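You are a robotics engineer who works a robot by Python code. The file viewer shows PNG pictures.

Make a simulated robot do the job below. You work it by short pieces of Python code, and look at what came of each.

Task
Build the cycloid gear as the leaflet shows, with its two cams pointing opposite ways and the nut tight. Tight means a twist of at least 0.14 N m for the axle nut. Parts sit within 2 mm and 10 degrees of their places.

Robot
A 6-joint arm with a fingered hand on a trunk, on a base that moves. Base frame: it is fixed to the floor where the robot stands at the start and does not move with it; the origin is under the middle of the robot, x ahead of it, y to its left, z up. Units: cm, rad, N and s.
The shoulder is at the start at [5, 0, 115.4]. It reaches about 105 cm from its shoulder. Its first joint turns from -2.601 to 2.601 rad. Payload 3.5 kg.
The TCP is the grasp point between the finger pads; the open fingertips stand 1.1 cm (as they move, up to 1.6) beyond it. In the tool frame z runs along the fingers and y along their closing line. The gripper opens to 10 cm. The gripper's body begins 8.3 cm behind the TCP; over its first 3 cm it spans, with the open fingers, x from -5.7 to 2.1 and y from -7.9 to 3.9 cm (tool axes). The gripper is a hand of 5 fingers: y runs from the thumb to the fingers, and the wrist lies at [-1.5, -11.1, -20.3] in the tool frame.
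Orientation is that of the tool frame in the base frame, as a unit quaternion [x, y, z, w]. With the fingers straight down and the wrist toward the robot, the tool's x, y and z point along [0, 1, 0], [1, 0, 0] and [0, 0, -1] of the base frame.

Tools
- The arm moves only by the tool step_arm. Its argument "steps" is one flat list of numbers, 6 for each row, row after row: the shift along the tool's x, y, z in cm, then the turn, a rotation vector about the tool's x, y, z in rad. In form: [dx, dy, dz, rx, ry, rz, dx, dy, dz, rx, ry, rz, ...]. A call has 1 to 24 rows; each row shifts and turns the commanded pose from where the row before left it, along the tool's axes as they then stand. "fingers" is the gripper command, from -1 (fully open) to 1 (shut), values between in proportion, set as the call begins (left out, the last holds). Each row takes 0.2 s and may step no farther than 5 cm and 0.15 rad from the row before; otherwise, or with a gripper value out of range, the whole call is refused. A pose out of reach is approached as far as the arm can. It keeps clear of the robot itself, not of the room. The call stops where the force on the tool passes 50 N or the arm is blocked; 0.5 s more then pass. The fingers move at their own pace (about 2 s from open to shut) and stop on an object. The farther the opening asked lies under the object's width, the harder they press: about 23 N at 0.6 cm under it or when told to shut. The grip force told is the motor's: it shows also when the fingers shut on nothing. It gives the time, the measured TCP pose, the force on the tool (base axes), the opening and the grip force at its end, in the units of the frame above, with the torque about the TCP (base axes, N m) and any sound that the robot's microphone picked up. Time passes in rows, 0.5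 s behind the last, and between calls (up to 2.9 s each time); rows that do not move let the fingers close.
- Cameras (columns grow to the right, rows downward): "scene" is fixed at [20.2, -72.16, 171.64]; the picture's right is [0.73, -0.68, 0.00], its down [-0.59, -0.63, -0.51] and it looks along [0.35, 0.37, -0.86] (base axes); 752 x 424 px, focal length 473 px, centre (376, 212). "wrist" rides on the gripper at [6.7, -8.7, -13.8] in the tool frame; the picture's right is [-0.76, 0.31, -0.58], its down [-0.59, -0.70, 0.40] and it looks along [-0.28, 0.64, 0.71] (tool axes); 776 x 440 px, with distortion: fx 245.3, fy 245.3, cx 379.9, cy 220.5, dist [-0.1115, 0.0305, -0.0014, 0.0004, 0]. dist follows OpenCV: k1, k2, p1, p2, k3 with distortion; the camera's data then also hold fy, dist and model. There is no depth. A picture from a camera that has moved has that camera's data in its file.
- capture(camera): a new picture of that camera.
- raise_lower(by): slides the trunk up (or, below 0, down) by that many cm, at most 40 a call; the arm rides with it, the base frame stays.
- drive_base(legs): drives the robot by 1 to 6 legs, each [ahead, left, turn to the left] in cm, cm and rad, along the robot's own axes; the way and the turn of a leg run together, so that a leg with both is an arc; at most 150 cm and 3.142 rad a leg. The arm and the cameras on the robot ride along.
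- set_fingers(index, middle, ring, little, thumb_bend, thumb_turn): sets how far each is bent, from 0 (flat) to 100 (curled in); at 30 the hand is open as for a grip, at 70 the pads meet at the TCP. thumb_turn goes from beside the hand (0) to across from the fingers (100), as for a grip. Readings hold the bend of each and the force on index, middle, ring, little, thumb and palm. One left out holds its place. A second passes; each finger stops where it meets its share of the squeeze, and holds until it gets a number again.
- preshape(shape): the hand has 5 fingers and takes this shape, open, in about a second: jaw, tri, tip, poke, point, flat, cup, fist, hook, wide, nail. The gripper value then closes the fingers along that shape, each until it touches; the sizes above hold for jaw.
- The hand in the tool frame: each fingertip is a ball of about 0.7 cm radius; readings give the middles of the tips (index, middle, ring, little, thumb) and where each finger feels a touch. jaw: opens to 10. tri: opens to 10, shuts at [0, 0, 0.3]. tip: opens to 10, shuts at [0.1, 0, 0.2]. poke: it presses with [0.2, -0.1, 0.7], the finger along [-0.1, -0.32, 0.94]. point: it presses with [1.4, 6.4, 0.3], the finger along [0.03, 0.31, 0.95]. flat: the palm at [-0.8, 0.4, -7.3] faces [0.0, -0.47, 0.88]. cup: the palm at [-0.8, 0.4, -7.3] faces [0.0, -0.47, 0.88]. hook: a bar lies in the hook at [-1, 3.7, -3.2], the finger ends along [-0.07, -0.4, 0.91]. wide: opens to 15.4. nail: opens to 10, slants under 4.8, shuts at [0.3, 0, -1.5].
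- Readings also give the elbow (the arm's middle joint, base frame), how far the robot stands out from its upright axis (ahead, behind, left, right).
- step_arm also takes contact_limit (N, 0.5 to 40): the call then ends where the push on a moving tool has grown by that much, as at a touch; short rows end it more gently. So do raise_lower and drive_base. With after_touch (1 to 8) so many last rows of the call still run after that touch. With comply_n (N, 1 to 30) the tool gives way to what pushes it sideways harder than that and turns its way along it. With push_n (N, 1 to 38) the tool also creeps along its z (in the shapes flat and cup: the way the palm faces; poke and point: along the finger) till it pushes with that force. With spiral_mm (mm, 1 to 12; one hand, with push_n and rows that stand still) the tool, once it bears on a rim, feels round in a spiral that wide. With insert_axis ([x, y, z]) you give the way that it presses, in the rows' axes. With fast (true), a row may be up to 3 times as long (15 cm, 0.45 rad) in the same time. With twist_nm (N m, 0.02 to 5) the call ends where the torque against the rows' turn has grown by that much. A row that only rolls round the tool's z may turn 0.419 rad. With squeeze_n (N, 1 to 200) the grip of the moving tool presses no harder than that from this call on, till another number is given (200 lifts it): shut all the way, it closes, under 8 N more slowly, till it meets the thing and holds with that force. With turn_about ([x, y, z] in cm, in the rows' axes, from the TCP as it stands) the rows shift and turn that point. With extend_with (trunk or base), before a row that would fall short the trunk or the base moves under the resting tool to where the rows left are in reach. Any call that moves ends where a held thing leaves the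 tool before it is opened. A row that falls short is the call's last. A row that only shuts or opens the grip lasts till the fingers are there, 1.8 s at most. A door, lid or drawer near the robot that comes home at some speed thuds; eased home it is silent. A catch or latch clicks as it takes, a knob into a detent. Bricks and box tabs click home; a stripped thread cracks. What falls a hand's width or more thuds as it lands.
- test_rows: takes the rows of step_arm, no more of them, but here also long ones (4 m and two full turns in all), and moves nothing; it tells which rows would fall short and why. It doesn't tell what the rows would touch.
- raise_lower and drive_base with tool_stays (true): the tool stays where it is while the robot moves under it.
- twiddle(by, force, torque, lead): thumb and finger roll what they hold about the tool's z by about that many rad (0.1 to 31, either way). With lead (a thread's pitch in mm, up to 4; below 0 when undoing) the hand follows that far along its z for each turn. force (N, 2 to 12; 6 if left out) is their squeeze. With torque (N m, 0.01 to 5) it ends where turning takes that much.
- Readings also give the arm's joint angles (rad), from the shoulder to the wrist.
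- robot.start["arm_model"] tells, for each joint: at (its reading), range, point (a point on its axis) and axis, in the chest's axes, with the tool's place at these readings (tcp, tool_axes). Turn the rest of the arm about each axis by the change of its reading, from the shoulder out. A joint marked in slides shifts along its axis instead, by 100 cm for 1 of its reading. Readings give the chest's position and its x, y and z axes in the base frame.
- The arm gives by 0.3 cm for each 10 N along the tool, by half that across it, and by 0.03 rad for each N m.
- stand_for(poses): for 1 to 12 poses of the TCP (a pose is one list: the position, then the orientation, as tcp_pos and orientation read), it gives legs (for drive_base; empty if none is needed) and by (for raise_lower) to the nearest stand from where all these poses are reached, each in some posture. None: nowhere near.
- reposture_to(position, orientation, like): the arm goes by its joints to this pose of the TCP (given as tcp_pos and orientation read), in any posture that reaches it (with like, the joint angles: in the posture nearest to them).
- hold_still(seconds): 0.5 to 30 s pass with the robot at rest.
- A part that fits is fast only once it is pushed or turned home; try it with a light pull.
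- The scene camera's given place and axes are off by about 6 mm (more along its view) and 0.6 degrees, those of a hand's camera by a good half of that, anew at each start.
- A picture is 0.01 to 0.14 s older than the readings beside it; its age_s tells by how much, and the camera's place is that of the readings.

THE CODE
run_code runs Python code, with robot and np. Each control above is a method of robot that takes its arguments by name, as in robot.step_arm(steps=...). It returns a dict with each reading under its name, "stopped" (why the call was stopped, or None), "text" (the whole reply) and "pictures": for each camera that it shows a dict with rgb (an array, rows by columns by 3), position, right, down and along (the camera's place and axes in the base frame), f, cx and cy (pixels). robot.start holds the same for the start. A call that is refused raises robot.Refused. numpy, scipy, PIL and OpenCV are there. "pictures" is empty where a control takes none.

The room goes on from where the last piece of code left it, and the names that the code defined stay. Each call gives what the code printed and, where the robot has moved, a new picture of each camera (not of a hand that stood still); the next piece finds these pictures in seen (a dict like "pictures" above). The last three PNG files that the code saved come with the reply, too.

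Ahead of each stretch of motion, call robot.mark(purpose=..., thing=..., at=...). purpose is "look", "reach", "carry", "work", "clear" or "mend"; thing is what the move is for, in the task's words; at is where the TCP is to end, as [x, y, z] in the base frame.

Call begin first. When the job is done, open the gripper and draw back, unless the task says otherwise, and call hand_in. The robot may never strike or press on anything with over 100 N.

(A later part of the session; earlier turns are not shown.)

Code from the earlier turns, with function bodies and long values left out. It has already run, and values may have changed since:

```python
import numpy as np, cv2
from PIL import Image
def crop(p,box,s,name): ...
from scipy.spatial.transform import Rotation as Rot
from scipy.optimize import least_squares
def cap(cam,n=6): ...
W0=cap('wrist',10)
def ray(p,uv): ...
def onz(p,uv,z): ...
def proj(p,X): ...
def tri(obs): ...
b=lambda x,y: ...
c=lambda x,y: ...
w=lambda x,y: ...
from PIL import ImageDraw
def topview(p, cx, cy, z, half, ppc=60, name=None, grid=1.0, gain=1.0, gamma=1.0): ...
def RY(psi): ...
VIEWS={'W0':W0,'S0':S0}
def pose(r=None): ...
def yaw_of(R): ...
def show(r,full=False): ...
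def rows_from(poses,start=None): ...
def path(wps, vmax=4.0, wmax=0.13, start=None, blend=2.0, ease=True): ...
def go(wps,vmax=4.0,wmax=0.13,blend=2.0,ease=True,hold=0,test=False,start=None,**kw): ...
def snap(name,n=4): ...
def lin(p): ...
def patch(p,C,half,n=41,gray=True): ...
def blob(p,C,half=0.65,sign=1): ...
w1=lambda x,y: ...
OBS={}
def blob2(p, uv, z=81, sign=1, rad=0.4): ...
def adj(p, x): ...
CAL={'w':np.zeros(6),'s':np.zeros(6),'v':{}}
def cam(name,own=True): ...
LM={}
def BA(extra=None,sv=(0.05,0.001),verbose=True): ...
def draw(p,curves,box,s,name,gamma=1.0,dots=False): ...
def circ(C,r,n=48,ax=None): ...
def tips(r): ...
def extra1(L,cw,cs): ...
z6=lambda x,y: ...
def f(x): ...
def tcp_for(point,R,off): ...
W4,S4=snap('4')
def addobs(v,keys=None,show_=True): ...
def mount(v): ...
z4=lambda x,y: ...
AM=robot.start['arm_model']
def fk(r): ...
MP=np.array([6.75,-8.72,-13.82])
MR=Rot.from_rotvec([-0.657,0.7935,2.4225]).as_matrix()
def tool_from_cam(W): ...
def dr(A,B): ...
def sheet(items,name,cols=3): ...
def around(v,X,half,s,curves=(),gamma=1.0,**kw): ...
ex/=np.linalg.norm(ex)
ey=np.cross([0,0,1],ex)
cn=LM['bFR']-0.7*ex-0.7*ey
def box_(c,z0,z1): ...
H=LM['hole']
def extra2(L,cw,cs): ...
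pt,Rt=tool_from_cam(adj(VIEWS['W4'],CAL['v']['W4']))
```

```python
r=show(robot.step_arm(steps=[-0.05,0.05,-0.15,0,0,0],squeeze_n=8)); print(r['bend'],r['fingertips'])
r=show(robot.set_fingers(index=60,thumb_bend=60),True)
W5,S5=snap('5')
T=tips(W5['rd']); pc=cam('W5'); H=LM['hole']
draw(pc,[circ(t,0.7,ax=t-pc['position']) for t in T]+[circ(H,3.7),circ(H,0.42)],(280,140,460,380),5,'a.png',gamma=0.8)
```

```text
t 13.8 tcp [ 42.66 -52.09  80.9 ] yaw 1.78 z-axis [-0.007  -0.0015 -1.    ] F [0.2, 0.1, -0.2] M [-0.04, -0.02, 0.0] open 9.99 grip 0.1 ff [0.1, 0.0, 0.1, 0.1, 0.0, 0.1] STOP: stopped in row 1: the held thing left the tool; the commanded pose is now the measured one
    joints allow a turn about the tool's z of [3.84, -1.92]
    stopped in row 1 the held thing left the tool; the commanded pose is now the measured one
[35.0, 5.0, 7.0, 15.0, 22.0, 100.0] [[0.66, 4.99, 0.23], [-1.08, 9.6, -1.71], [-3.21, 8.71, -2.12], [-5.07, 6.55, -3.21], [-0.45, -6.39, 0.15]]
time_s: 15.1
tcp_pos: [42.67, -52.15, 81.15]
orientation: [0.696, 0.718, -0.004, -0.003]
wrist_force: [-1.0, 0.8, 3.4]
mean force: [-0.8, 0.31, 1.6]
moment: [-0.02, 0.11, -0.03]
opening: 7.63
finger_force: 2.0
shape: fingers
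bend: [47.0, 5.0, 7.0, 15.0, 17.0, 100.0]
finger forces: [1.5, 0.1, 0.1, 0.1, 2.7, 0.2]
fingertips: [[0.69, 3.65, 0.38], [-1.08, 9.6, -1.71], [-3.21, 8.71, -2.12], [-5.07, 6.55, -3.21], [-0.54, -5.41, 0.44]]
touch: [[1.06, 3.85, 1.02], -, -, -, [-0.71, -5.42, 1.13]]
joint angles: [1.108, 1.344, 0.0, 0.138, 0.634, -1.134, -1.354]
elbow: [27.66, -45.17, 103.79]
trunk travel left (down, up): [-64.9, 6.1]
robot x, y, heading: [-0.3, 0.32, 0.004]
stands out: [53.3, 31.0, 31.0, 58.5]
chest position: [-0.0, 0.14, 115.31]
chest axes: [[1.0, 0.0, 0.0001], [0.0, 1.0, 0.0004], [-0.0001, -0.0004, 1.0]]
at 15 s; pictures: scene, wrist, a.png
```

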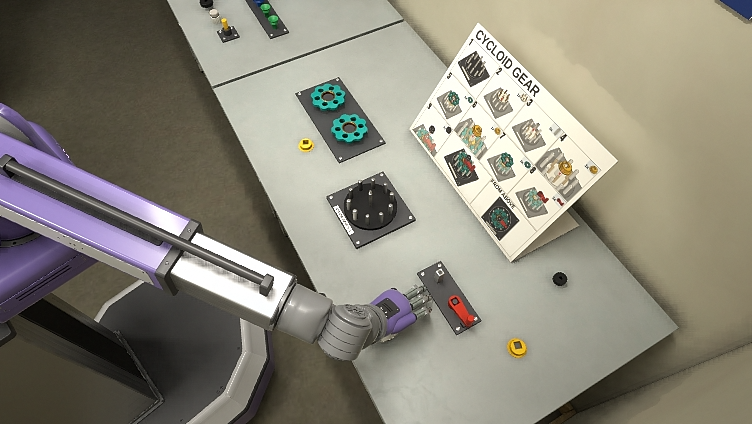

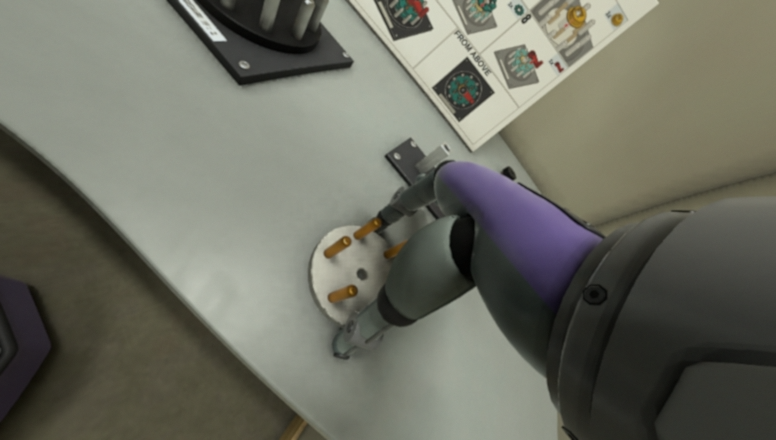

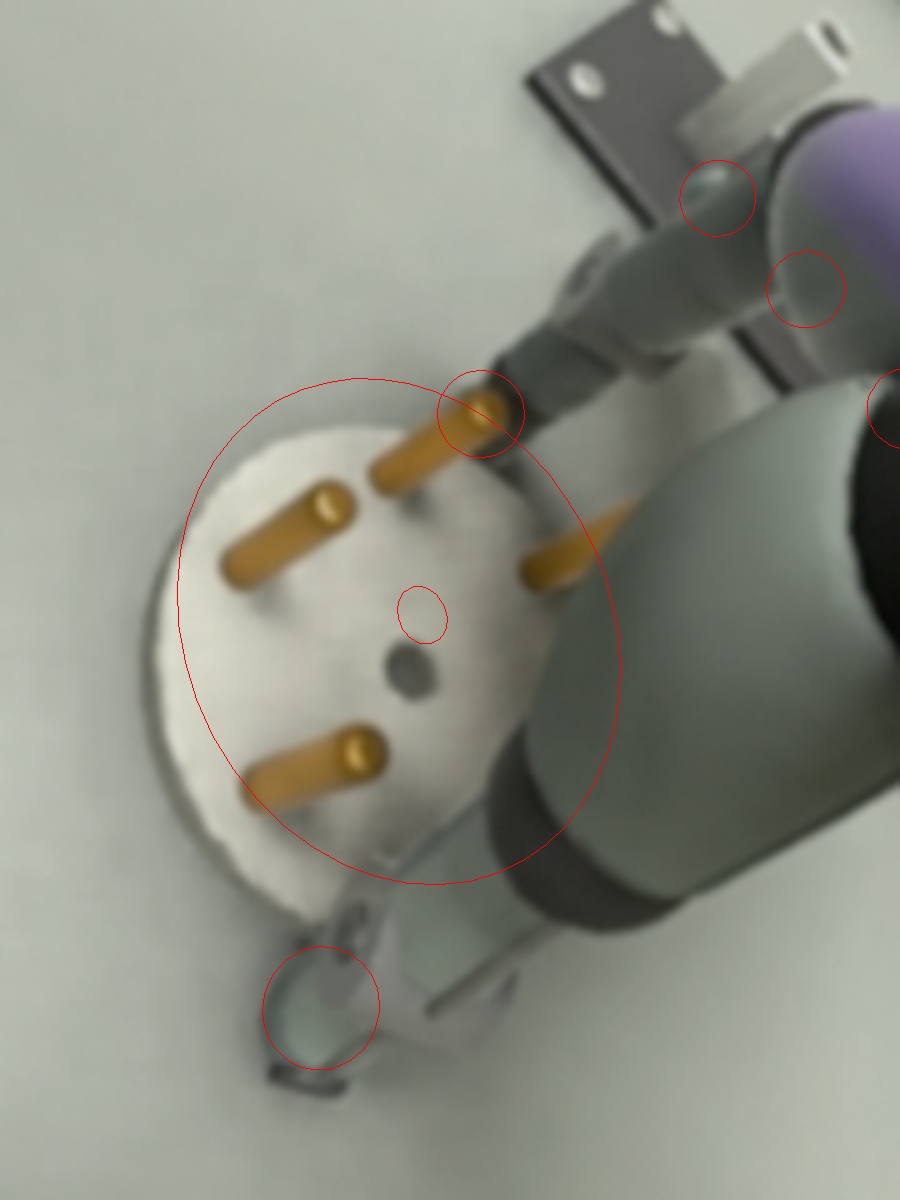

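```python
robot.mark(purpose='reach',thing='output plate with six pins',at=[42.66,-52.1,81.15])
r=show(robot.step_arm(steps=[0,0,-0.12,0,0,0, 0,0,-0.12,0,0,0]+[0]*24),True)
W6,S6=snap('6')
T=tips(W6['rd']); pc=cam('W6'); H=LM['hole']
draw(pc,[circ(t,0.7,ax=t-pc['position']) for t in T],(280,140,460,380),5,'a.png',gamma=0.8)
```

```text
time_s: 16.5
tcp_pos: [42.62, -52.12, 81.32]
orientation: [0.697, 0.717, -0.004, -0.003]
wrist_force: [0.1, 0.2, 1.9]
mean force: [-0.7, -0.18, 1.38]
moment: [-0.01, 0.09, -0.05]
opening: 7.05
finger_force: 1.6
shape: fingers
bend: [47.0, 5.0, 7.0, 15.0, 22.0, 100.0]
finger forces: [1.5, 0.0, 0.0, 0.1, 2.4, 0.0]
fingertips: [[0.7, 3.54, 0.46], [-1.08, 9.6, -1.71], [-3.21, 8.71, -2.12], [-5.07, 6.55, -3.21], [-0.81, -4.88, 0.54]]
touch: [[0.54, 2.94, 0.39], -, -, -, [-0.68, -4.58, 0.84]]
joint angles: [1.11, 1.347, 0.0, 0.138, 0.635, -1.136, -1.354]
elbow: [27.36, -45.03, 103.98]
joints allow a turn about the tool's z of: [3.665, -1.92]
trunk travel left (down, up): [-64.9, 6.1]
robot x, y, heading: [-0.3, 0.32, 0.004]
stands out: [53.3, 31.0, 31.0, 58.5]
chest position: [0.02, 0.13, 115.31]
chest axes: [[1.0, 0.0, 0.0], [0.0, 1.0, 0.0005], [0.0, -0.0005, 1.0]]
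stopped in row 4: the held thing left the tool; the commanded pose is now the measured one
at 16 s; pictures: scene, wrist, a.png
```

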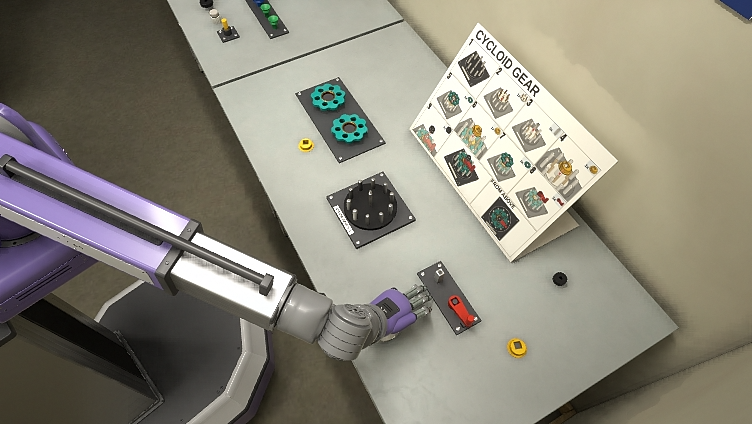

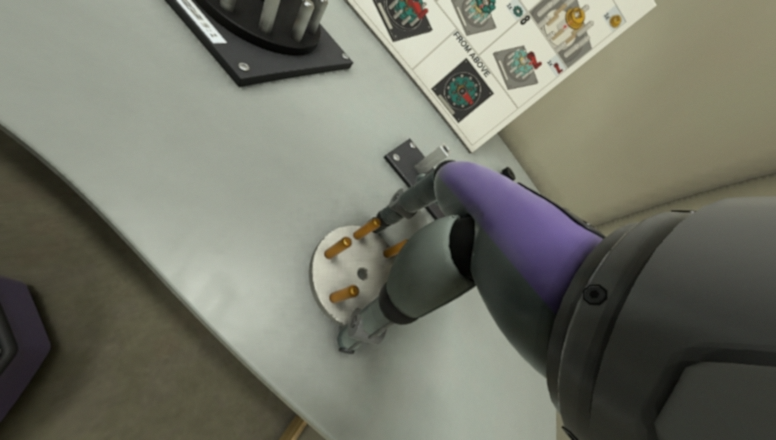

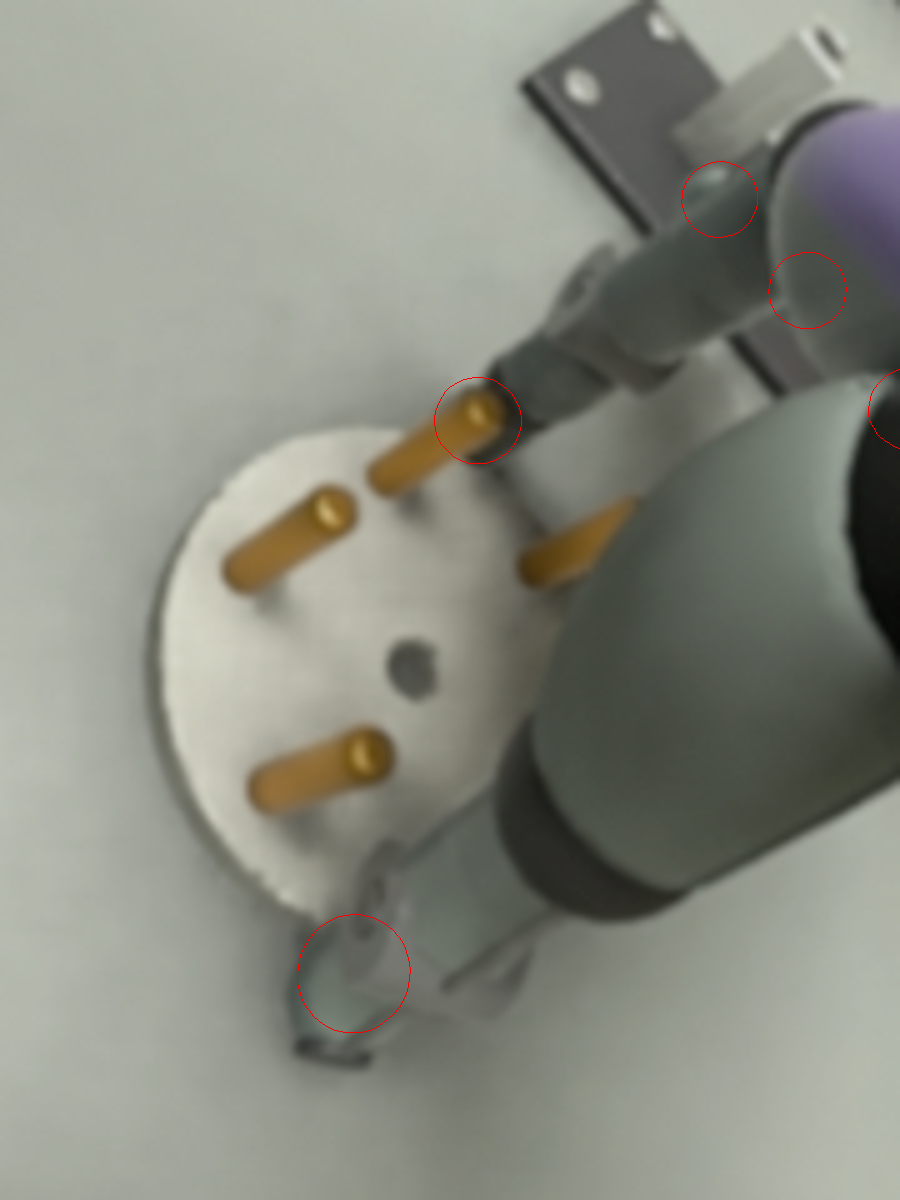

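```python
robot.mark(purpose='mend',thing='output plate with six pins',at=[41.9,-52.1,81.2])
r=show(robot.set_fingers(index=38,thumb_bend=30,middle=0,ring=0,little=0,thumb_turn=98),True)
W7,S7=snap('7')
addobs('W7',['bFR','cFL'])
T=tips(W7['rd']); pc=cam('W7')
draw(pc,[circ(t,0.7,ax=t-pc['position']) for t in T],(280,140,460,380),5,'a.png',gamma=0.8)
```

```text
time_s: 17.8
tcp_pos: [42.63, -52.14, 81.28]
orientation: [0.696, 0.718, -0.004, -0.003]
wrist_force: [0.1, -0.7, 1.1]
mean force: [0.25, -0.04, 0.82]
moment: [-0.05, 0.01, 0.04]
opening: 8.27
finger_force: 0.0
shape: fingers
bend: [42.0, 0.0, 2.0, 7.0, 15.0, 97.0]
finger forces: [0.1, 0.0, 0.0, 0.0, 0.1, 0.0]
fingertips: [[0.73, 4.1, 0.43], [-1.1, 10.18, -2.21], [-3.26, 9.17, -2.51], [-5.21, 6.87, -3.53], [1.12, -5.6, 0.48]]
joint angles: [1.11, 1.346, 0.0, 0.138, 0.637, -1.136, -1.356]
elbow: [27.36, -45.03, 103.98]
trunk travel left (down, up): [-64.9, 6.1]
robot x, y, heading: [-0.3, 0.32, 0.004]
stands out: [53.9, 31.0, 31.0, 58.5]
chest position: [0.03, 0.12, 115.31]
chest axes: [[1.0, 0.0, -0.0001], [0.0, 1.0, 0.0006], [0.0001, -0.0006, 1.0]]
W7 bFR [243.5  66.3] [ 0.41 -0.  ]
W7 cFL [395.7 156.6] [0.61 0.73]
at 18 s; pictures: scene, wrist, a.png
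```

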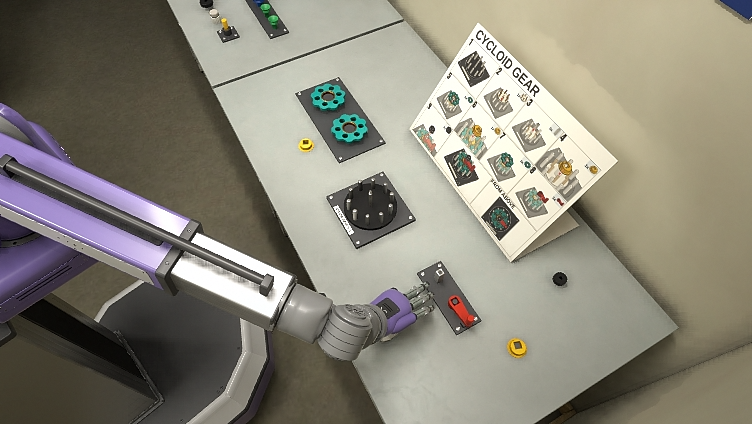

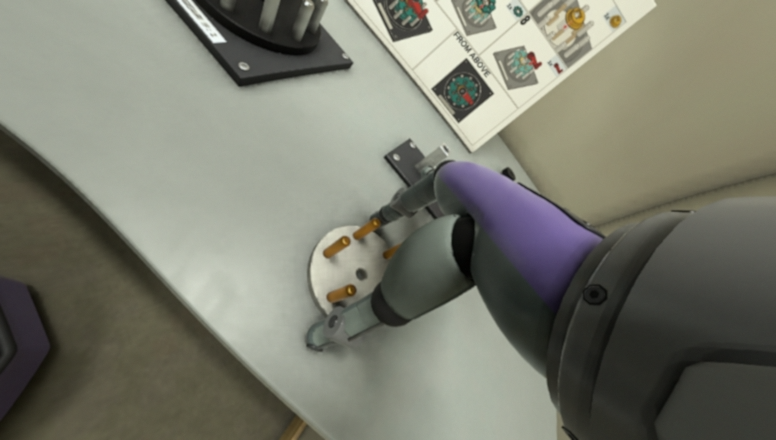

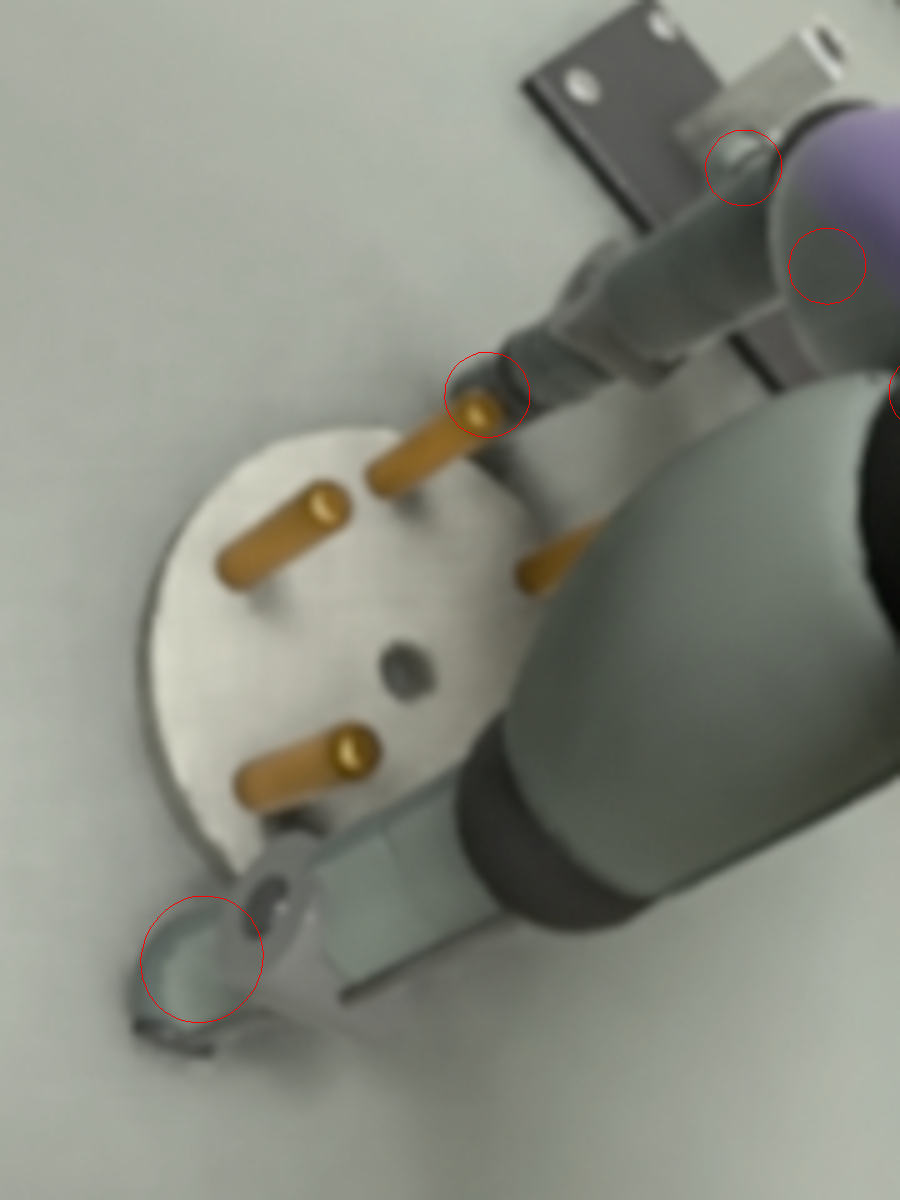

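```python
def solve_view(v,sv=(0.06,0.0015)):
    ks=[k for k in OBS if v in OBS[k] and k in LM]
    def f(x):
        p=adj(VIEWS[v],CAL['w']+x)
        return np.r_[x/np.r_[[sv[0]]*3,[sv[1]]*3],np.ravel([(proj(p,LM[k])-OBS[k][v])/0.25 for k in ks])]
    s=least_squares(f,np.zeros(6),loss='soft_l1',f_scale=2); CAL['v'][v]=s.x
    print(v,ks,s.x.round(4),'res',(s.fun[6:]*0.25).round(2))
def vpose(v): return tool_from_cam(adj(VIEWS[v],CAL['v'].get(v,np.zeros(6))))
solve_view('W7')
o=blob2(cam('W7'),[361.6,274.2],z=80.75,sign=-1); H2=onz(cam('W7'),o,LM['hole'][2]); pt,Rt=vpose('W7'); d=Rt.T@(H2-pt); print(o,H2,d,pt)
robot.mark(purpose='mend',thing='output plate with six pins',at=[41.9,-52.1,81.35])
dx,dy=d[0]-0.37,d[1]+0.05
r=show(robot.step_arm(steps=[dx/3,dy/3,-0.1,0,0,0]+[dx/3,dy/3,0,0,0,0]*2+[0]*18,squeeze_n=20),True)
W8,S8=snap('8')
T=tips(W8['rd']); pc=cam('W8')
draw(pc,[circ(t,0.7,ax=t-pc['position']) for t in T]+[circ(H2,3.7)],(280,140,460,380),5,'a.png',gamma=0.8)
```

```text
W7 ['bFR', 'cFL'] [-0.0417 -0.0375  0.0439  0.0006 -0.0001 -0.001 ] res [ 0.02  0.16 -0.09 -0.3 ]
[361.65932322 274.47047474] [ 41.72004897 -52.00461269  80.79280372] [ 0.14975107 -0.85226072  0.3869925 ] [ 42.58000613 -52.12828044  81.17190381]
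time_s: 19.2
tcp_pos: [41.75, -52.46, 81.36]
orientation: [0.697, 0.717, -0.003, -0.002]
wrist_force: [-0.6, 0.4, -0.7]
mean force: [-0.07, 0.12, 0.28]
moment: [-0.02, 0.01, -0.01]
opening: 8.77
finger_force: 0.1
shape: fingers
bend: [39.0, 0.0, 0.0, 0.0, 22.0, 100.0]
finger forces: [0.1, 0.1, 0.0, 0.1, 0.1, 0.0]
fingertips: [[0.57, 4.7, 0.32], [-1.07, 10.3, -2.41], [-3.14, 9.41, -2.57], [-5.3, 7.36, -3.81], [0.7, -5.7, 0.48]]
joint angles: [1.124, 1.347, 0.0, 0.136, 0.641, -1.145, -1.367]
elbow: [26.88, -45.35, 104.03]
joints allow a turn about the tool's z of: [3.84, -1.745]
trunk travel left (down, up): [-64.9, 6.1]
robot x, y, heading: [-0.3, 0.32, 0.004]
stands out: [53.3, 31.0, 31.0, 58.8]
chest position: [0.03, 0.12, 115.31]
chest axes: [[1.0, 0.0, -0.0001], [0.0, 1.0, 0.0006], [0.0001, -0.0006, 1.0]]
at 19 s; pictures: scene, wrist, a.png
```

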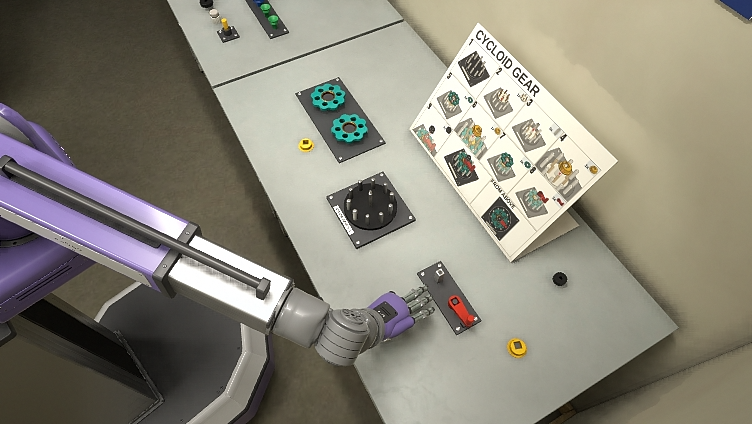

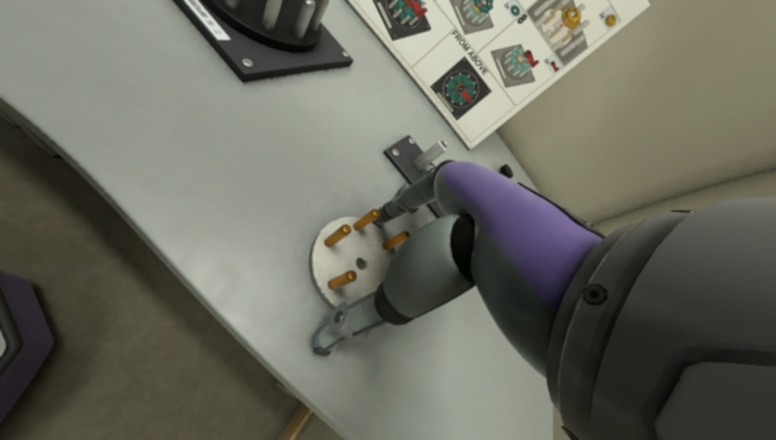

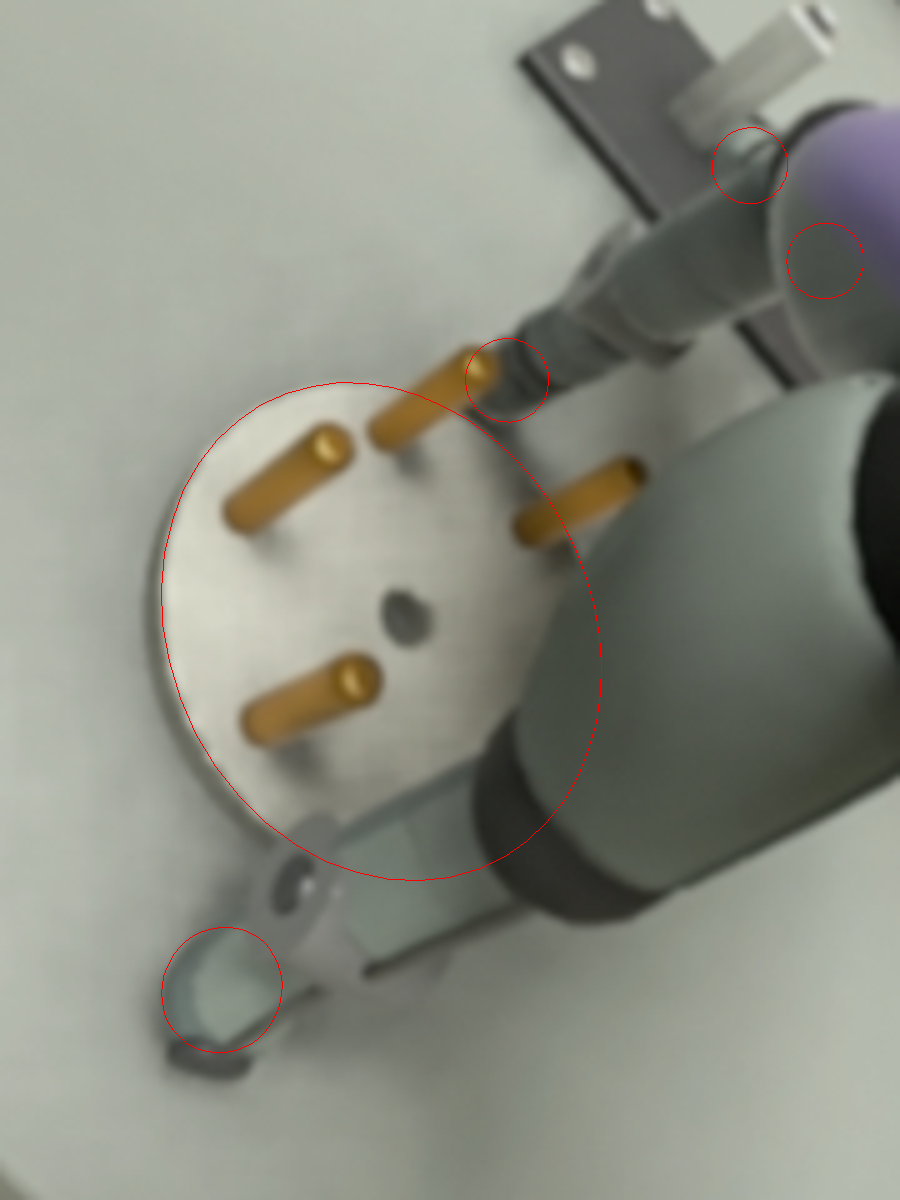

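```python
addobs('W8',['bFR','cFL']); solve_view('W8')
z5=lambda x,y:np.array([280+x/5,140+y/5])
def fit_carrier(v,feet,tops,idx,hole,x0,zf=80.76,zt=83.25):
    def f(x):
        a=x[2]-np.array(idx)*np.pi/3; F=np.c_[x[0]+2.86*np.cos(a),x[1]+2.86*np.sin(a),np.full(len(a),zf)]; Tt=F.copy(); Tt[:,2]=x[3]
        return np.r_[(proj(cam(v),F)-feet).ravel(),(proj(cam(v),Tt)-tops).ravel(),2*(proj(cam(v),[x[0],x[1],zf])-hole)]
    s=least_squares(f,list(x0)+[zt]); print(s.x.round(2),np.degrees(s.x[2]).round(1),s.fun.round(1)); return s.x
CAR2=fit_carrier('W8',[z5(387,433),z5(532,527),z5(263,721),z5(244,511)],[z5(478,368),z5(628,473),z5(355,680),z5(329,446)],[0,1,4,5],z5(406,618),[41.7,-52,0.6])
psi=np.degrees(CAR2[2])-60; Rg=RY(psi)
p0,Rn=pose()
robot.mark(purpose='mend',thing='output plate with six pins',at=[float(CAR2[0]),float(CAR2[1]),82.9])
go([(p0+[0,0,3.3],Rn),([CAR2[0],CAR2[1],86.2],Rg)],vmax=2.0,blend=1.0)
r=show(robot.preshape(shape='tip'),True)
W9,S9=snap('9')
T=tips(W9['rd']); pc=cam('W9')
draw(pc,[circ(t,0.7,ax=t-pc['position']) for t in T]+[circ([CAR2[0],CAR2[1],80.76],3.7)],(260,140,460,380),5,'a.png',gamma=0.8)
crop(S9,(320,240,460,360),8,'b.png')
```

```text
W8 bFR [247.6  63. ] [-0.06 -0.27]
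W8 cFL [395.  152.1] [0.57 0.48]
W8 ['bFR', 'cFL'] [-0.0303 -0.0352  0.0735  0.0004 -0.0001 -0.0006] res [ 0.09  0.13 -0.16 -0.25]
[ 41.8  -52.02   0.61  83.27] 35.0 [-0.5  0.3 -1.1  0.8 -0.3 -0.  -0.1  0.5 -0.3 -0.2  0.   0.7  0.2 -0.5  0.2  0.2  0.8 -0.7]
t 21.3 tcp [ 41.96 -51.98  86.17] yaw -25.01 z-axis [-0.0055  0.0012 -1.    ] F [0.7, 0.4, -0.3] M [0.0, 0.01, 0.02] open 8.77 grip 0.2 ff [0.0, 0.0, 0.1, 0.0, 0.1, 0.0] STOP: None
    joints allow a turn about the tool's z of [2.967, -1.92]
time_s: 22.2
tcp_pos: [41.96, -51.94, 86.18]
orientation: [0.843, 0.537, -0.002, -0.002]
wrist_force: [0.3, 1.0, 0.5]
moment: [0.0, 0.01, 0.0]
opening: 7.92
finger_force: 0.1
shape: tip
bend: [39.0, 89.0, 92.0, 94.0, 38.0, 100.0]
finger forces: [0.1, 0.0, 0.0, 0.0, 0.0, 0.1]
fingertips: [[0.01, 4.49, 0.18], [-0.89, -1.08, -2.78], [-2.32, -1.61, -3.9], [-3.42, -1.52, -4.55], [-0.03, -4.69, 0.43]]
joint angles: [1.075, 1.412, 0.0, 0.08, 0.463, -0.927, -0.829]
elbow: [26.86, -39.79, 107.99]
trunk travel left (down, up): [-64.9, 6.1]
robot x, y, heading: [-0.3, 0.32, 0.004]
stands out: [47.1, 31.0, 31.0, 58.6]
chest position: [0.03, 0.13, 115.31]
chest axes: [[1.0, 0.0, -0.0001], [0.0, 1.0, 0.0005], [0.0001, -0.0005, 1.0]]
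at 22 s; pictures: scene, wrist, a.png, b.png
```

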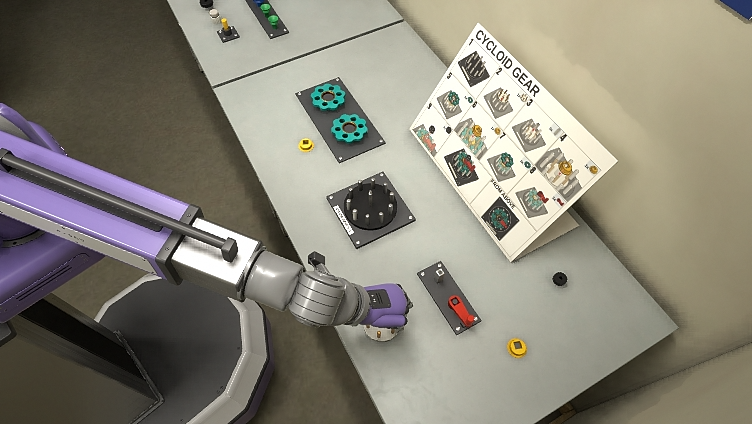

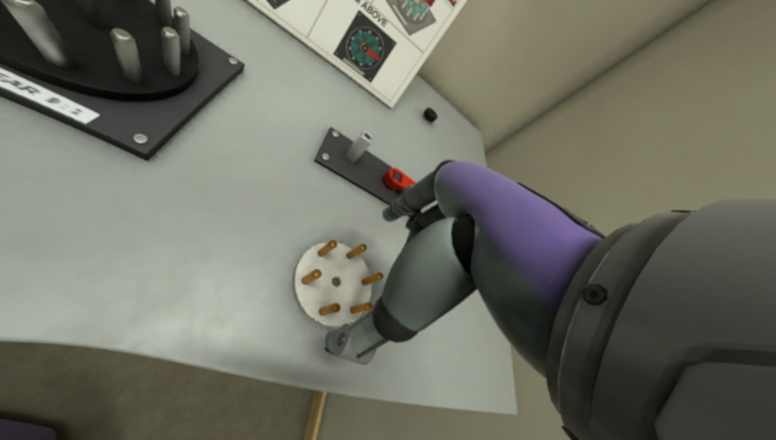

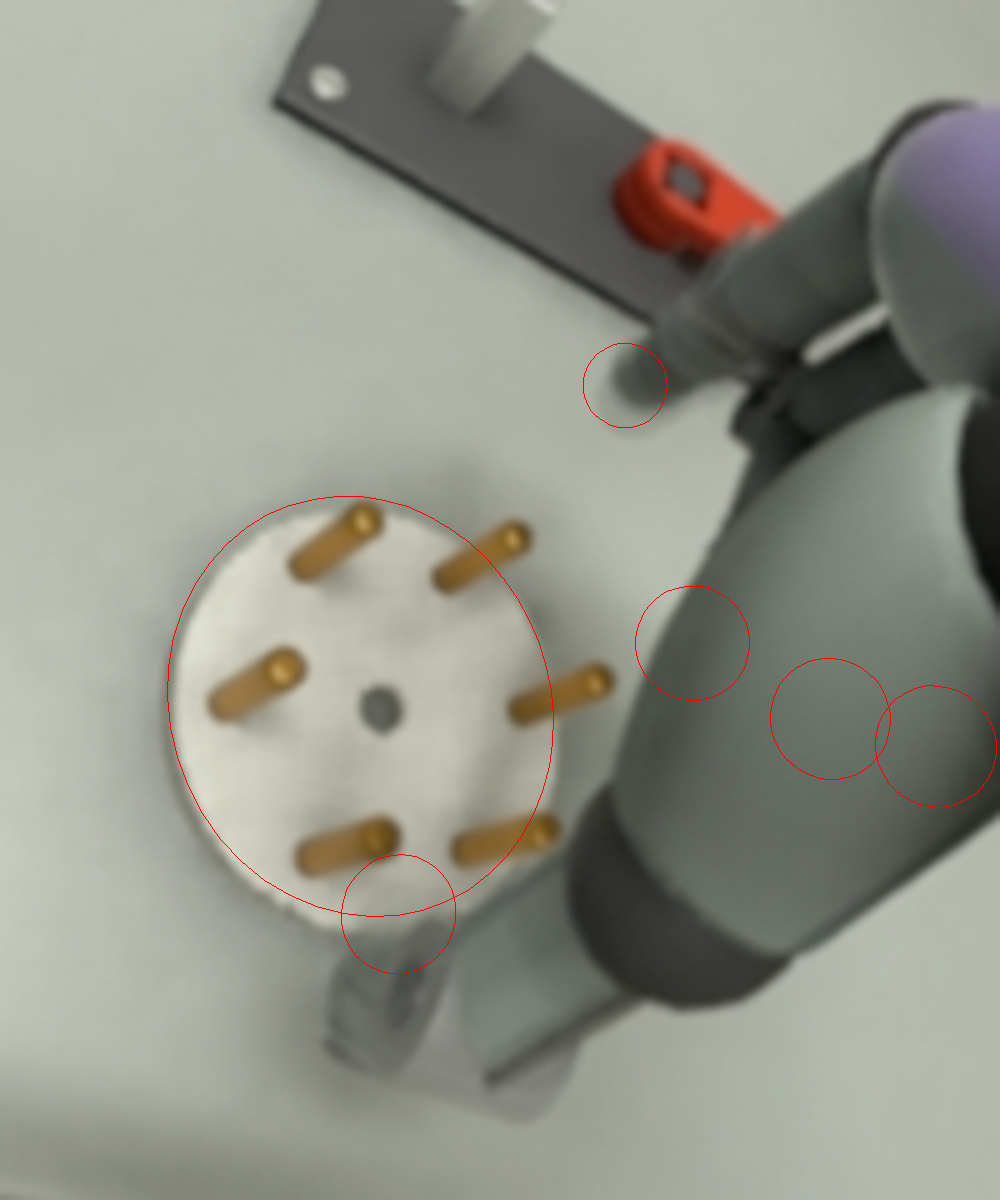

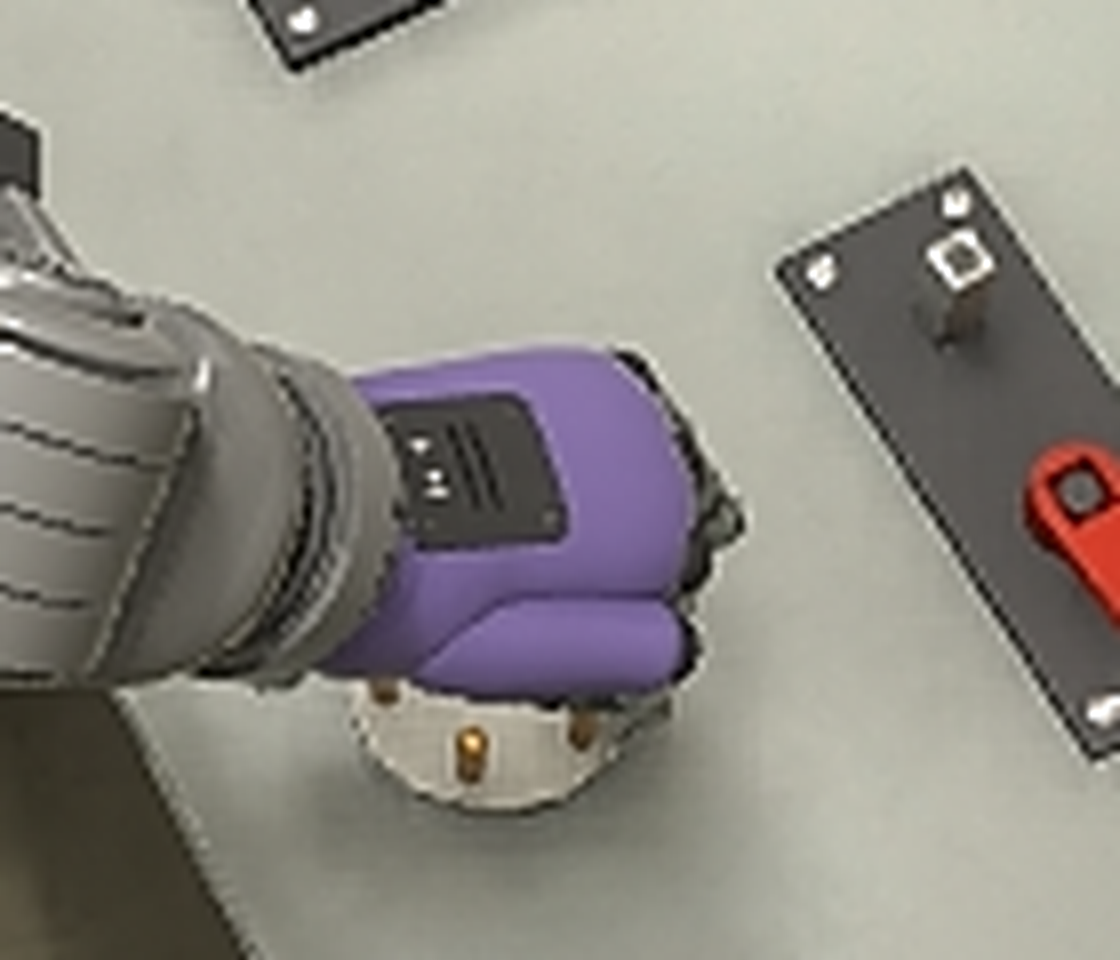

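```python
addobs('W9')
z9=lambda x,y:np.array([260+x/5,140+y/5])
OBS['hole2']={v:blob2(cam(v),u,z=80.76,sign=-1) for v,u in {'W7':[361.6,274.2],'W8':z5(406,618),'W9':z9(381,708)}.items()}; print(OBS['hole2'])
def extra3(L,cw,cs): return extra2(L,cw,cs)+[(L['hole2'][2]-L['hole'][2])/0.02]
sheet([around('W9',LM[k],22,10,[circ(LM[k],0.4)]) for k in('bFR','bBR','cFL','cBL')]+[around('W9',LM['corner'],22,10,[LM['corner']])],'a.png',3)
BA(extra3,sv=(0.06,0.0015))
```

```text
W9 bFR [138.8 135.5] [1.68 3.08]
W9 bBR [232.  59.] [1.25 1.96]
W9 cFL [324.3 154.6] [1.35 2.03]
W9 cBL [334.4 132. ] [1.12 1.94]
{'W7': array([361.65960383, 274.46765687]), 'W8': array([361.48900897, 263.7485359 ]), 'W9': array([336.4008406 , 281.84560455])}
S0 n 11 rms 0.07 {}
W0 n 9 rms 0.11 {}
W1 n 9 rms 0.04 {}
W3 n 5 rms 0.07 {}
W4 n 6 rms 0.07 {}
W7 n 3 rms 0.06 {}
W8 n 3 rms 0.06 {}
W9 n 5 rms 0.07 {}
wrist [ 0.3562  0.2456 -0.1037  0.0016  0.0069 -0.0015] +- [0.0543 0.0679 0.101  0.0026 0.0023 0.0029]
scene [ 0.3392 -0.0084 -0.3005  0.0067  0.0017 -0.0148]
W0 [-0.0003 -0.0579  0.0084  0.0002  0.0013  0.001 ]
W1 [ 0.0045  0.0379 -0.0606  0.0003 -0.0009 -0.    ]
W3 [ 0.0348  0.0449 -0.0392 -0.0007  0.0001  0.0004]
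W4 [-0.018   0.127   0.0232 -0.001  -0.0001 -0.    ]
W7 [-0.0267 -0.0068  0.0222  0.0002  0.0002 -0.001 ]
W8 [-0.0257 -0.003   0.0519 -0.0001  0.0003  0.    ]
W9 [-0.0315 -0.1199 -0.0099  0.001  -0.001  -0.0002]
bFL [ 52.79 -22.9   81.24] [0.15 0.12 0.1 ]
bFR [ 49.7  -35.7   81.24] [0.1  0.08 0.1 ]
bBR [ 62.52 -38.77  81.23] [0.13 0.1  0.1 ]
bBL [ 65.63 -25.93  81.24] [0.17 0.14 0.1 ]
dFR [ 61.76 -15.48  80.81] [0.2  0.15 0.1 ]
dBR [ 72.64 -18.11  80.81] [0.22 0.16 0.1 ]
dBL [78.3   5.42 80.81] [0.32 0.26 0.1 ]
cFL [ 55.01 -50.08  80.81] [0.1  0.08 0.1 ]
cBL [ 59.07 -51.06  80.82] [0.11 0.09 0.1 ]
cFR [ 51.92 -62.91  80.81] [0.11 0.09 0.1 ]
hole [ 42.48 -51.89  80.86] [0.08 0.06 0.11]
corner [ 48.83 -36.28  80.08] [0.1  0.09 0.08]
hole2 [ 41.65 -52.    80.85] [0.07 0.07 0.11]
at 22 s; pictures: a.png
```

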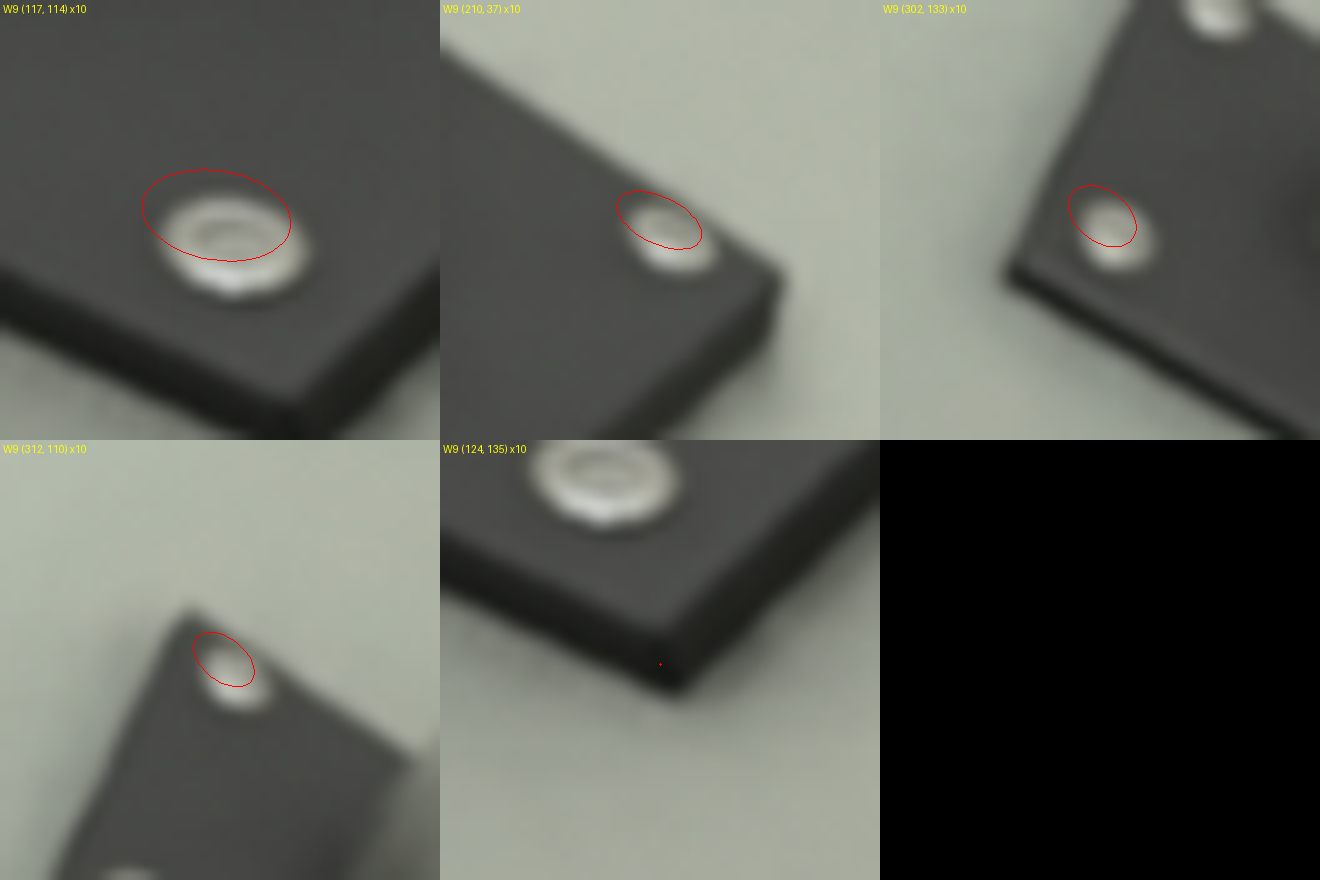

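```python
OBS['corner']['W9']=np.array([124+23.8,135+26.4])
CAR2=fit_carrier('W9',[z9(305,567),z9(448,578),z9(524,711),z9(467,850),z9(313,859),z9(225,704)],[z9(364,521),z9(513,539),z9(595,683),z9(540,833),z9(378,837),z9(284,669)],range(6),OBS['hole2']['W9'],[41.7,-52,0.6],zf=80.85)
def rel_move(v,target_p,target_R,**kw):
    # move so that the true tool pose (as found from picture v) goes to the target
    pv,Rv=vpose(v); pr,Rr=pose(VIEWS[v]['rd']); pn,Rn=pose()
    return go([(target_p,target_R)],start=(pv+pn-pr,Rn@Rr.T@Rv),**kw)
Rg=RY(np.degrees(CAR2[2])-60); pg=tcp_for([CAR2[0],CAR2[1],82.7],Rg,[0,-0.08,0.3]); print(vpose('W9')[0],yaw_of(vpose('W9')[1]),pg)
robot.mark(purpose='reach',thing='output plate with six pins',at=[float(x) for x in pg])
r=rel_move('W9',pg,Rg,vmax=1.2,fingers=-0.58,squeeze_n=10); print(r['bend'],r['fingertips'])
W10,S10=snap('10'); addobs('W10'); solve_view('W10')
T=tips(W10['rd']); pc=cam('W10'); pv,Rv=vpose('W10'); T=pv+np.array(r['fingertips'])@Rv.T
def carrier_curves(x,zf=80.85,h=2.55,r=2.86):
    a=x[2]-np.arange(6)*np.pi/3
    return [circ([x[0],x[1],zf],3.7),circ([x[0],x[1],zf],.42)]+[circ([x[0]+r*np.cos(t),x[1]+r*np.sin(t),z],0.3) for t in a for z in(zf,zf+h)]
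draw(pc,[(circ(t,0.7,ax=t-pc['position']),(0,0,255)) for t in T]+carrier_curves(CAR2),(280,160,440,380),6,'a.png',gamma=0.8)
print(Rv.T@(np.array([CAR2[0],CAR2[1],82.7])-pv))
```

```text
[ 41.66 -52.03   0.61  83.25] 35.1 [-0.2 -0.2 -0.4  0.2 -0.4  0.2 -0.3  0.3 -0.2 -0.1  0.  -0.1 -0.1  0.1  0.1 -0.   0.2 -0.1  0.2 -0.1  0.   0.5 -0.4  0.   0.8 -0.3]
[ 41.78587852 -52.05450984  86.15541179] -24.950954227524882 [ 41.73601026 -52.06205363  83.        ]
t 23.9 tcp [ 41.89 -51.89  83.04] yaw -25.00 z-axis [-0.0038  0.0023 -1.    ] F [0.1, 0.7, -0.6] M [0.0, 0.0, 0.01] open 7.95 grip 0.0 ff [0.0, 0.0, 0.0, 0.0, 0.1, 0.1] STOP: None
    joints allow a turn about the tool's z of [3.142, -2.269]
[38.0, 91.0, 94.0, 96.0, 38.0, 99.0] [[-0.01, 4.57, 0.18], [-0.94, -1.22, -3.19], [-2.34, -1.61, -4.1], [-3.3, -1.62, -4.98], [0.06, -4.63, 0.31]]
W10 bFR [133.  105.5] [2.24 0.72]
W10 bBR [239.2  32.3] None
W10 cFL [339.6 138.3] [0.68 0.4 ]
W10 cBL [349.2 115.5] None
W10 ['bFR', 'cFL'] [-0.0396 -0.0039 -0.0687  0.0004 -0.0008 -0.0002] res [-0.07  0.01  0.04 -0.03]
[-0.16315968 -0.08045096  0.28043883]
at 24 s; pictures: scene, wrist, a.png
```

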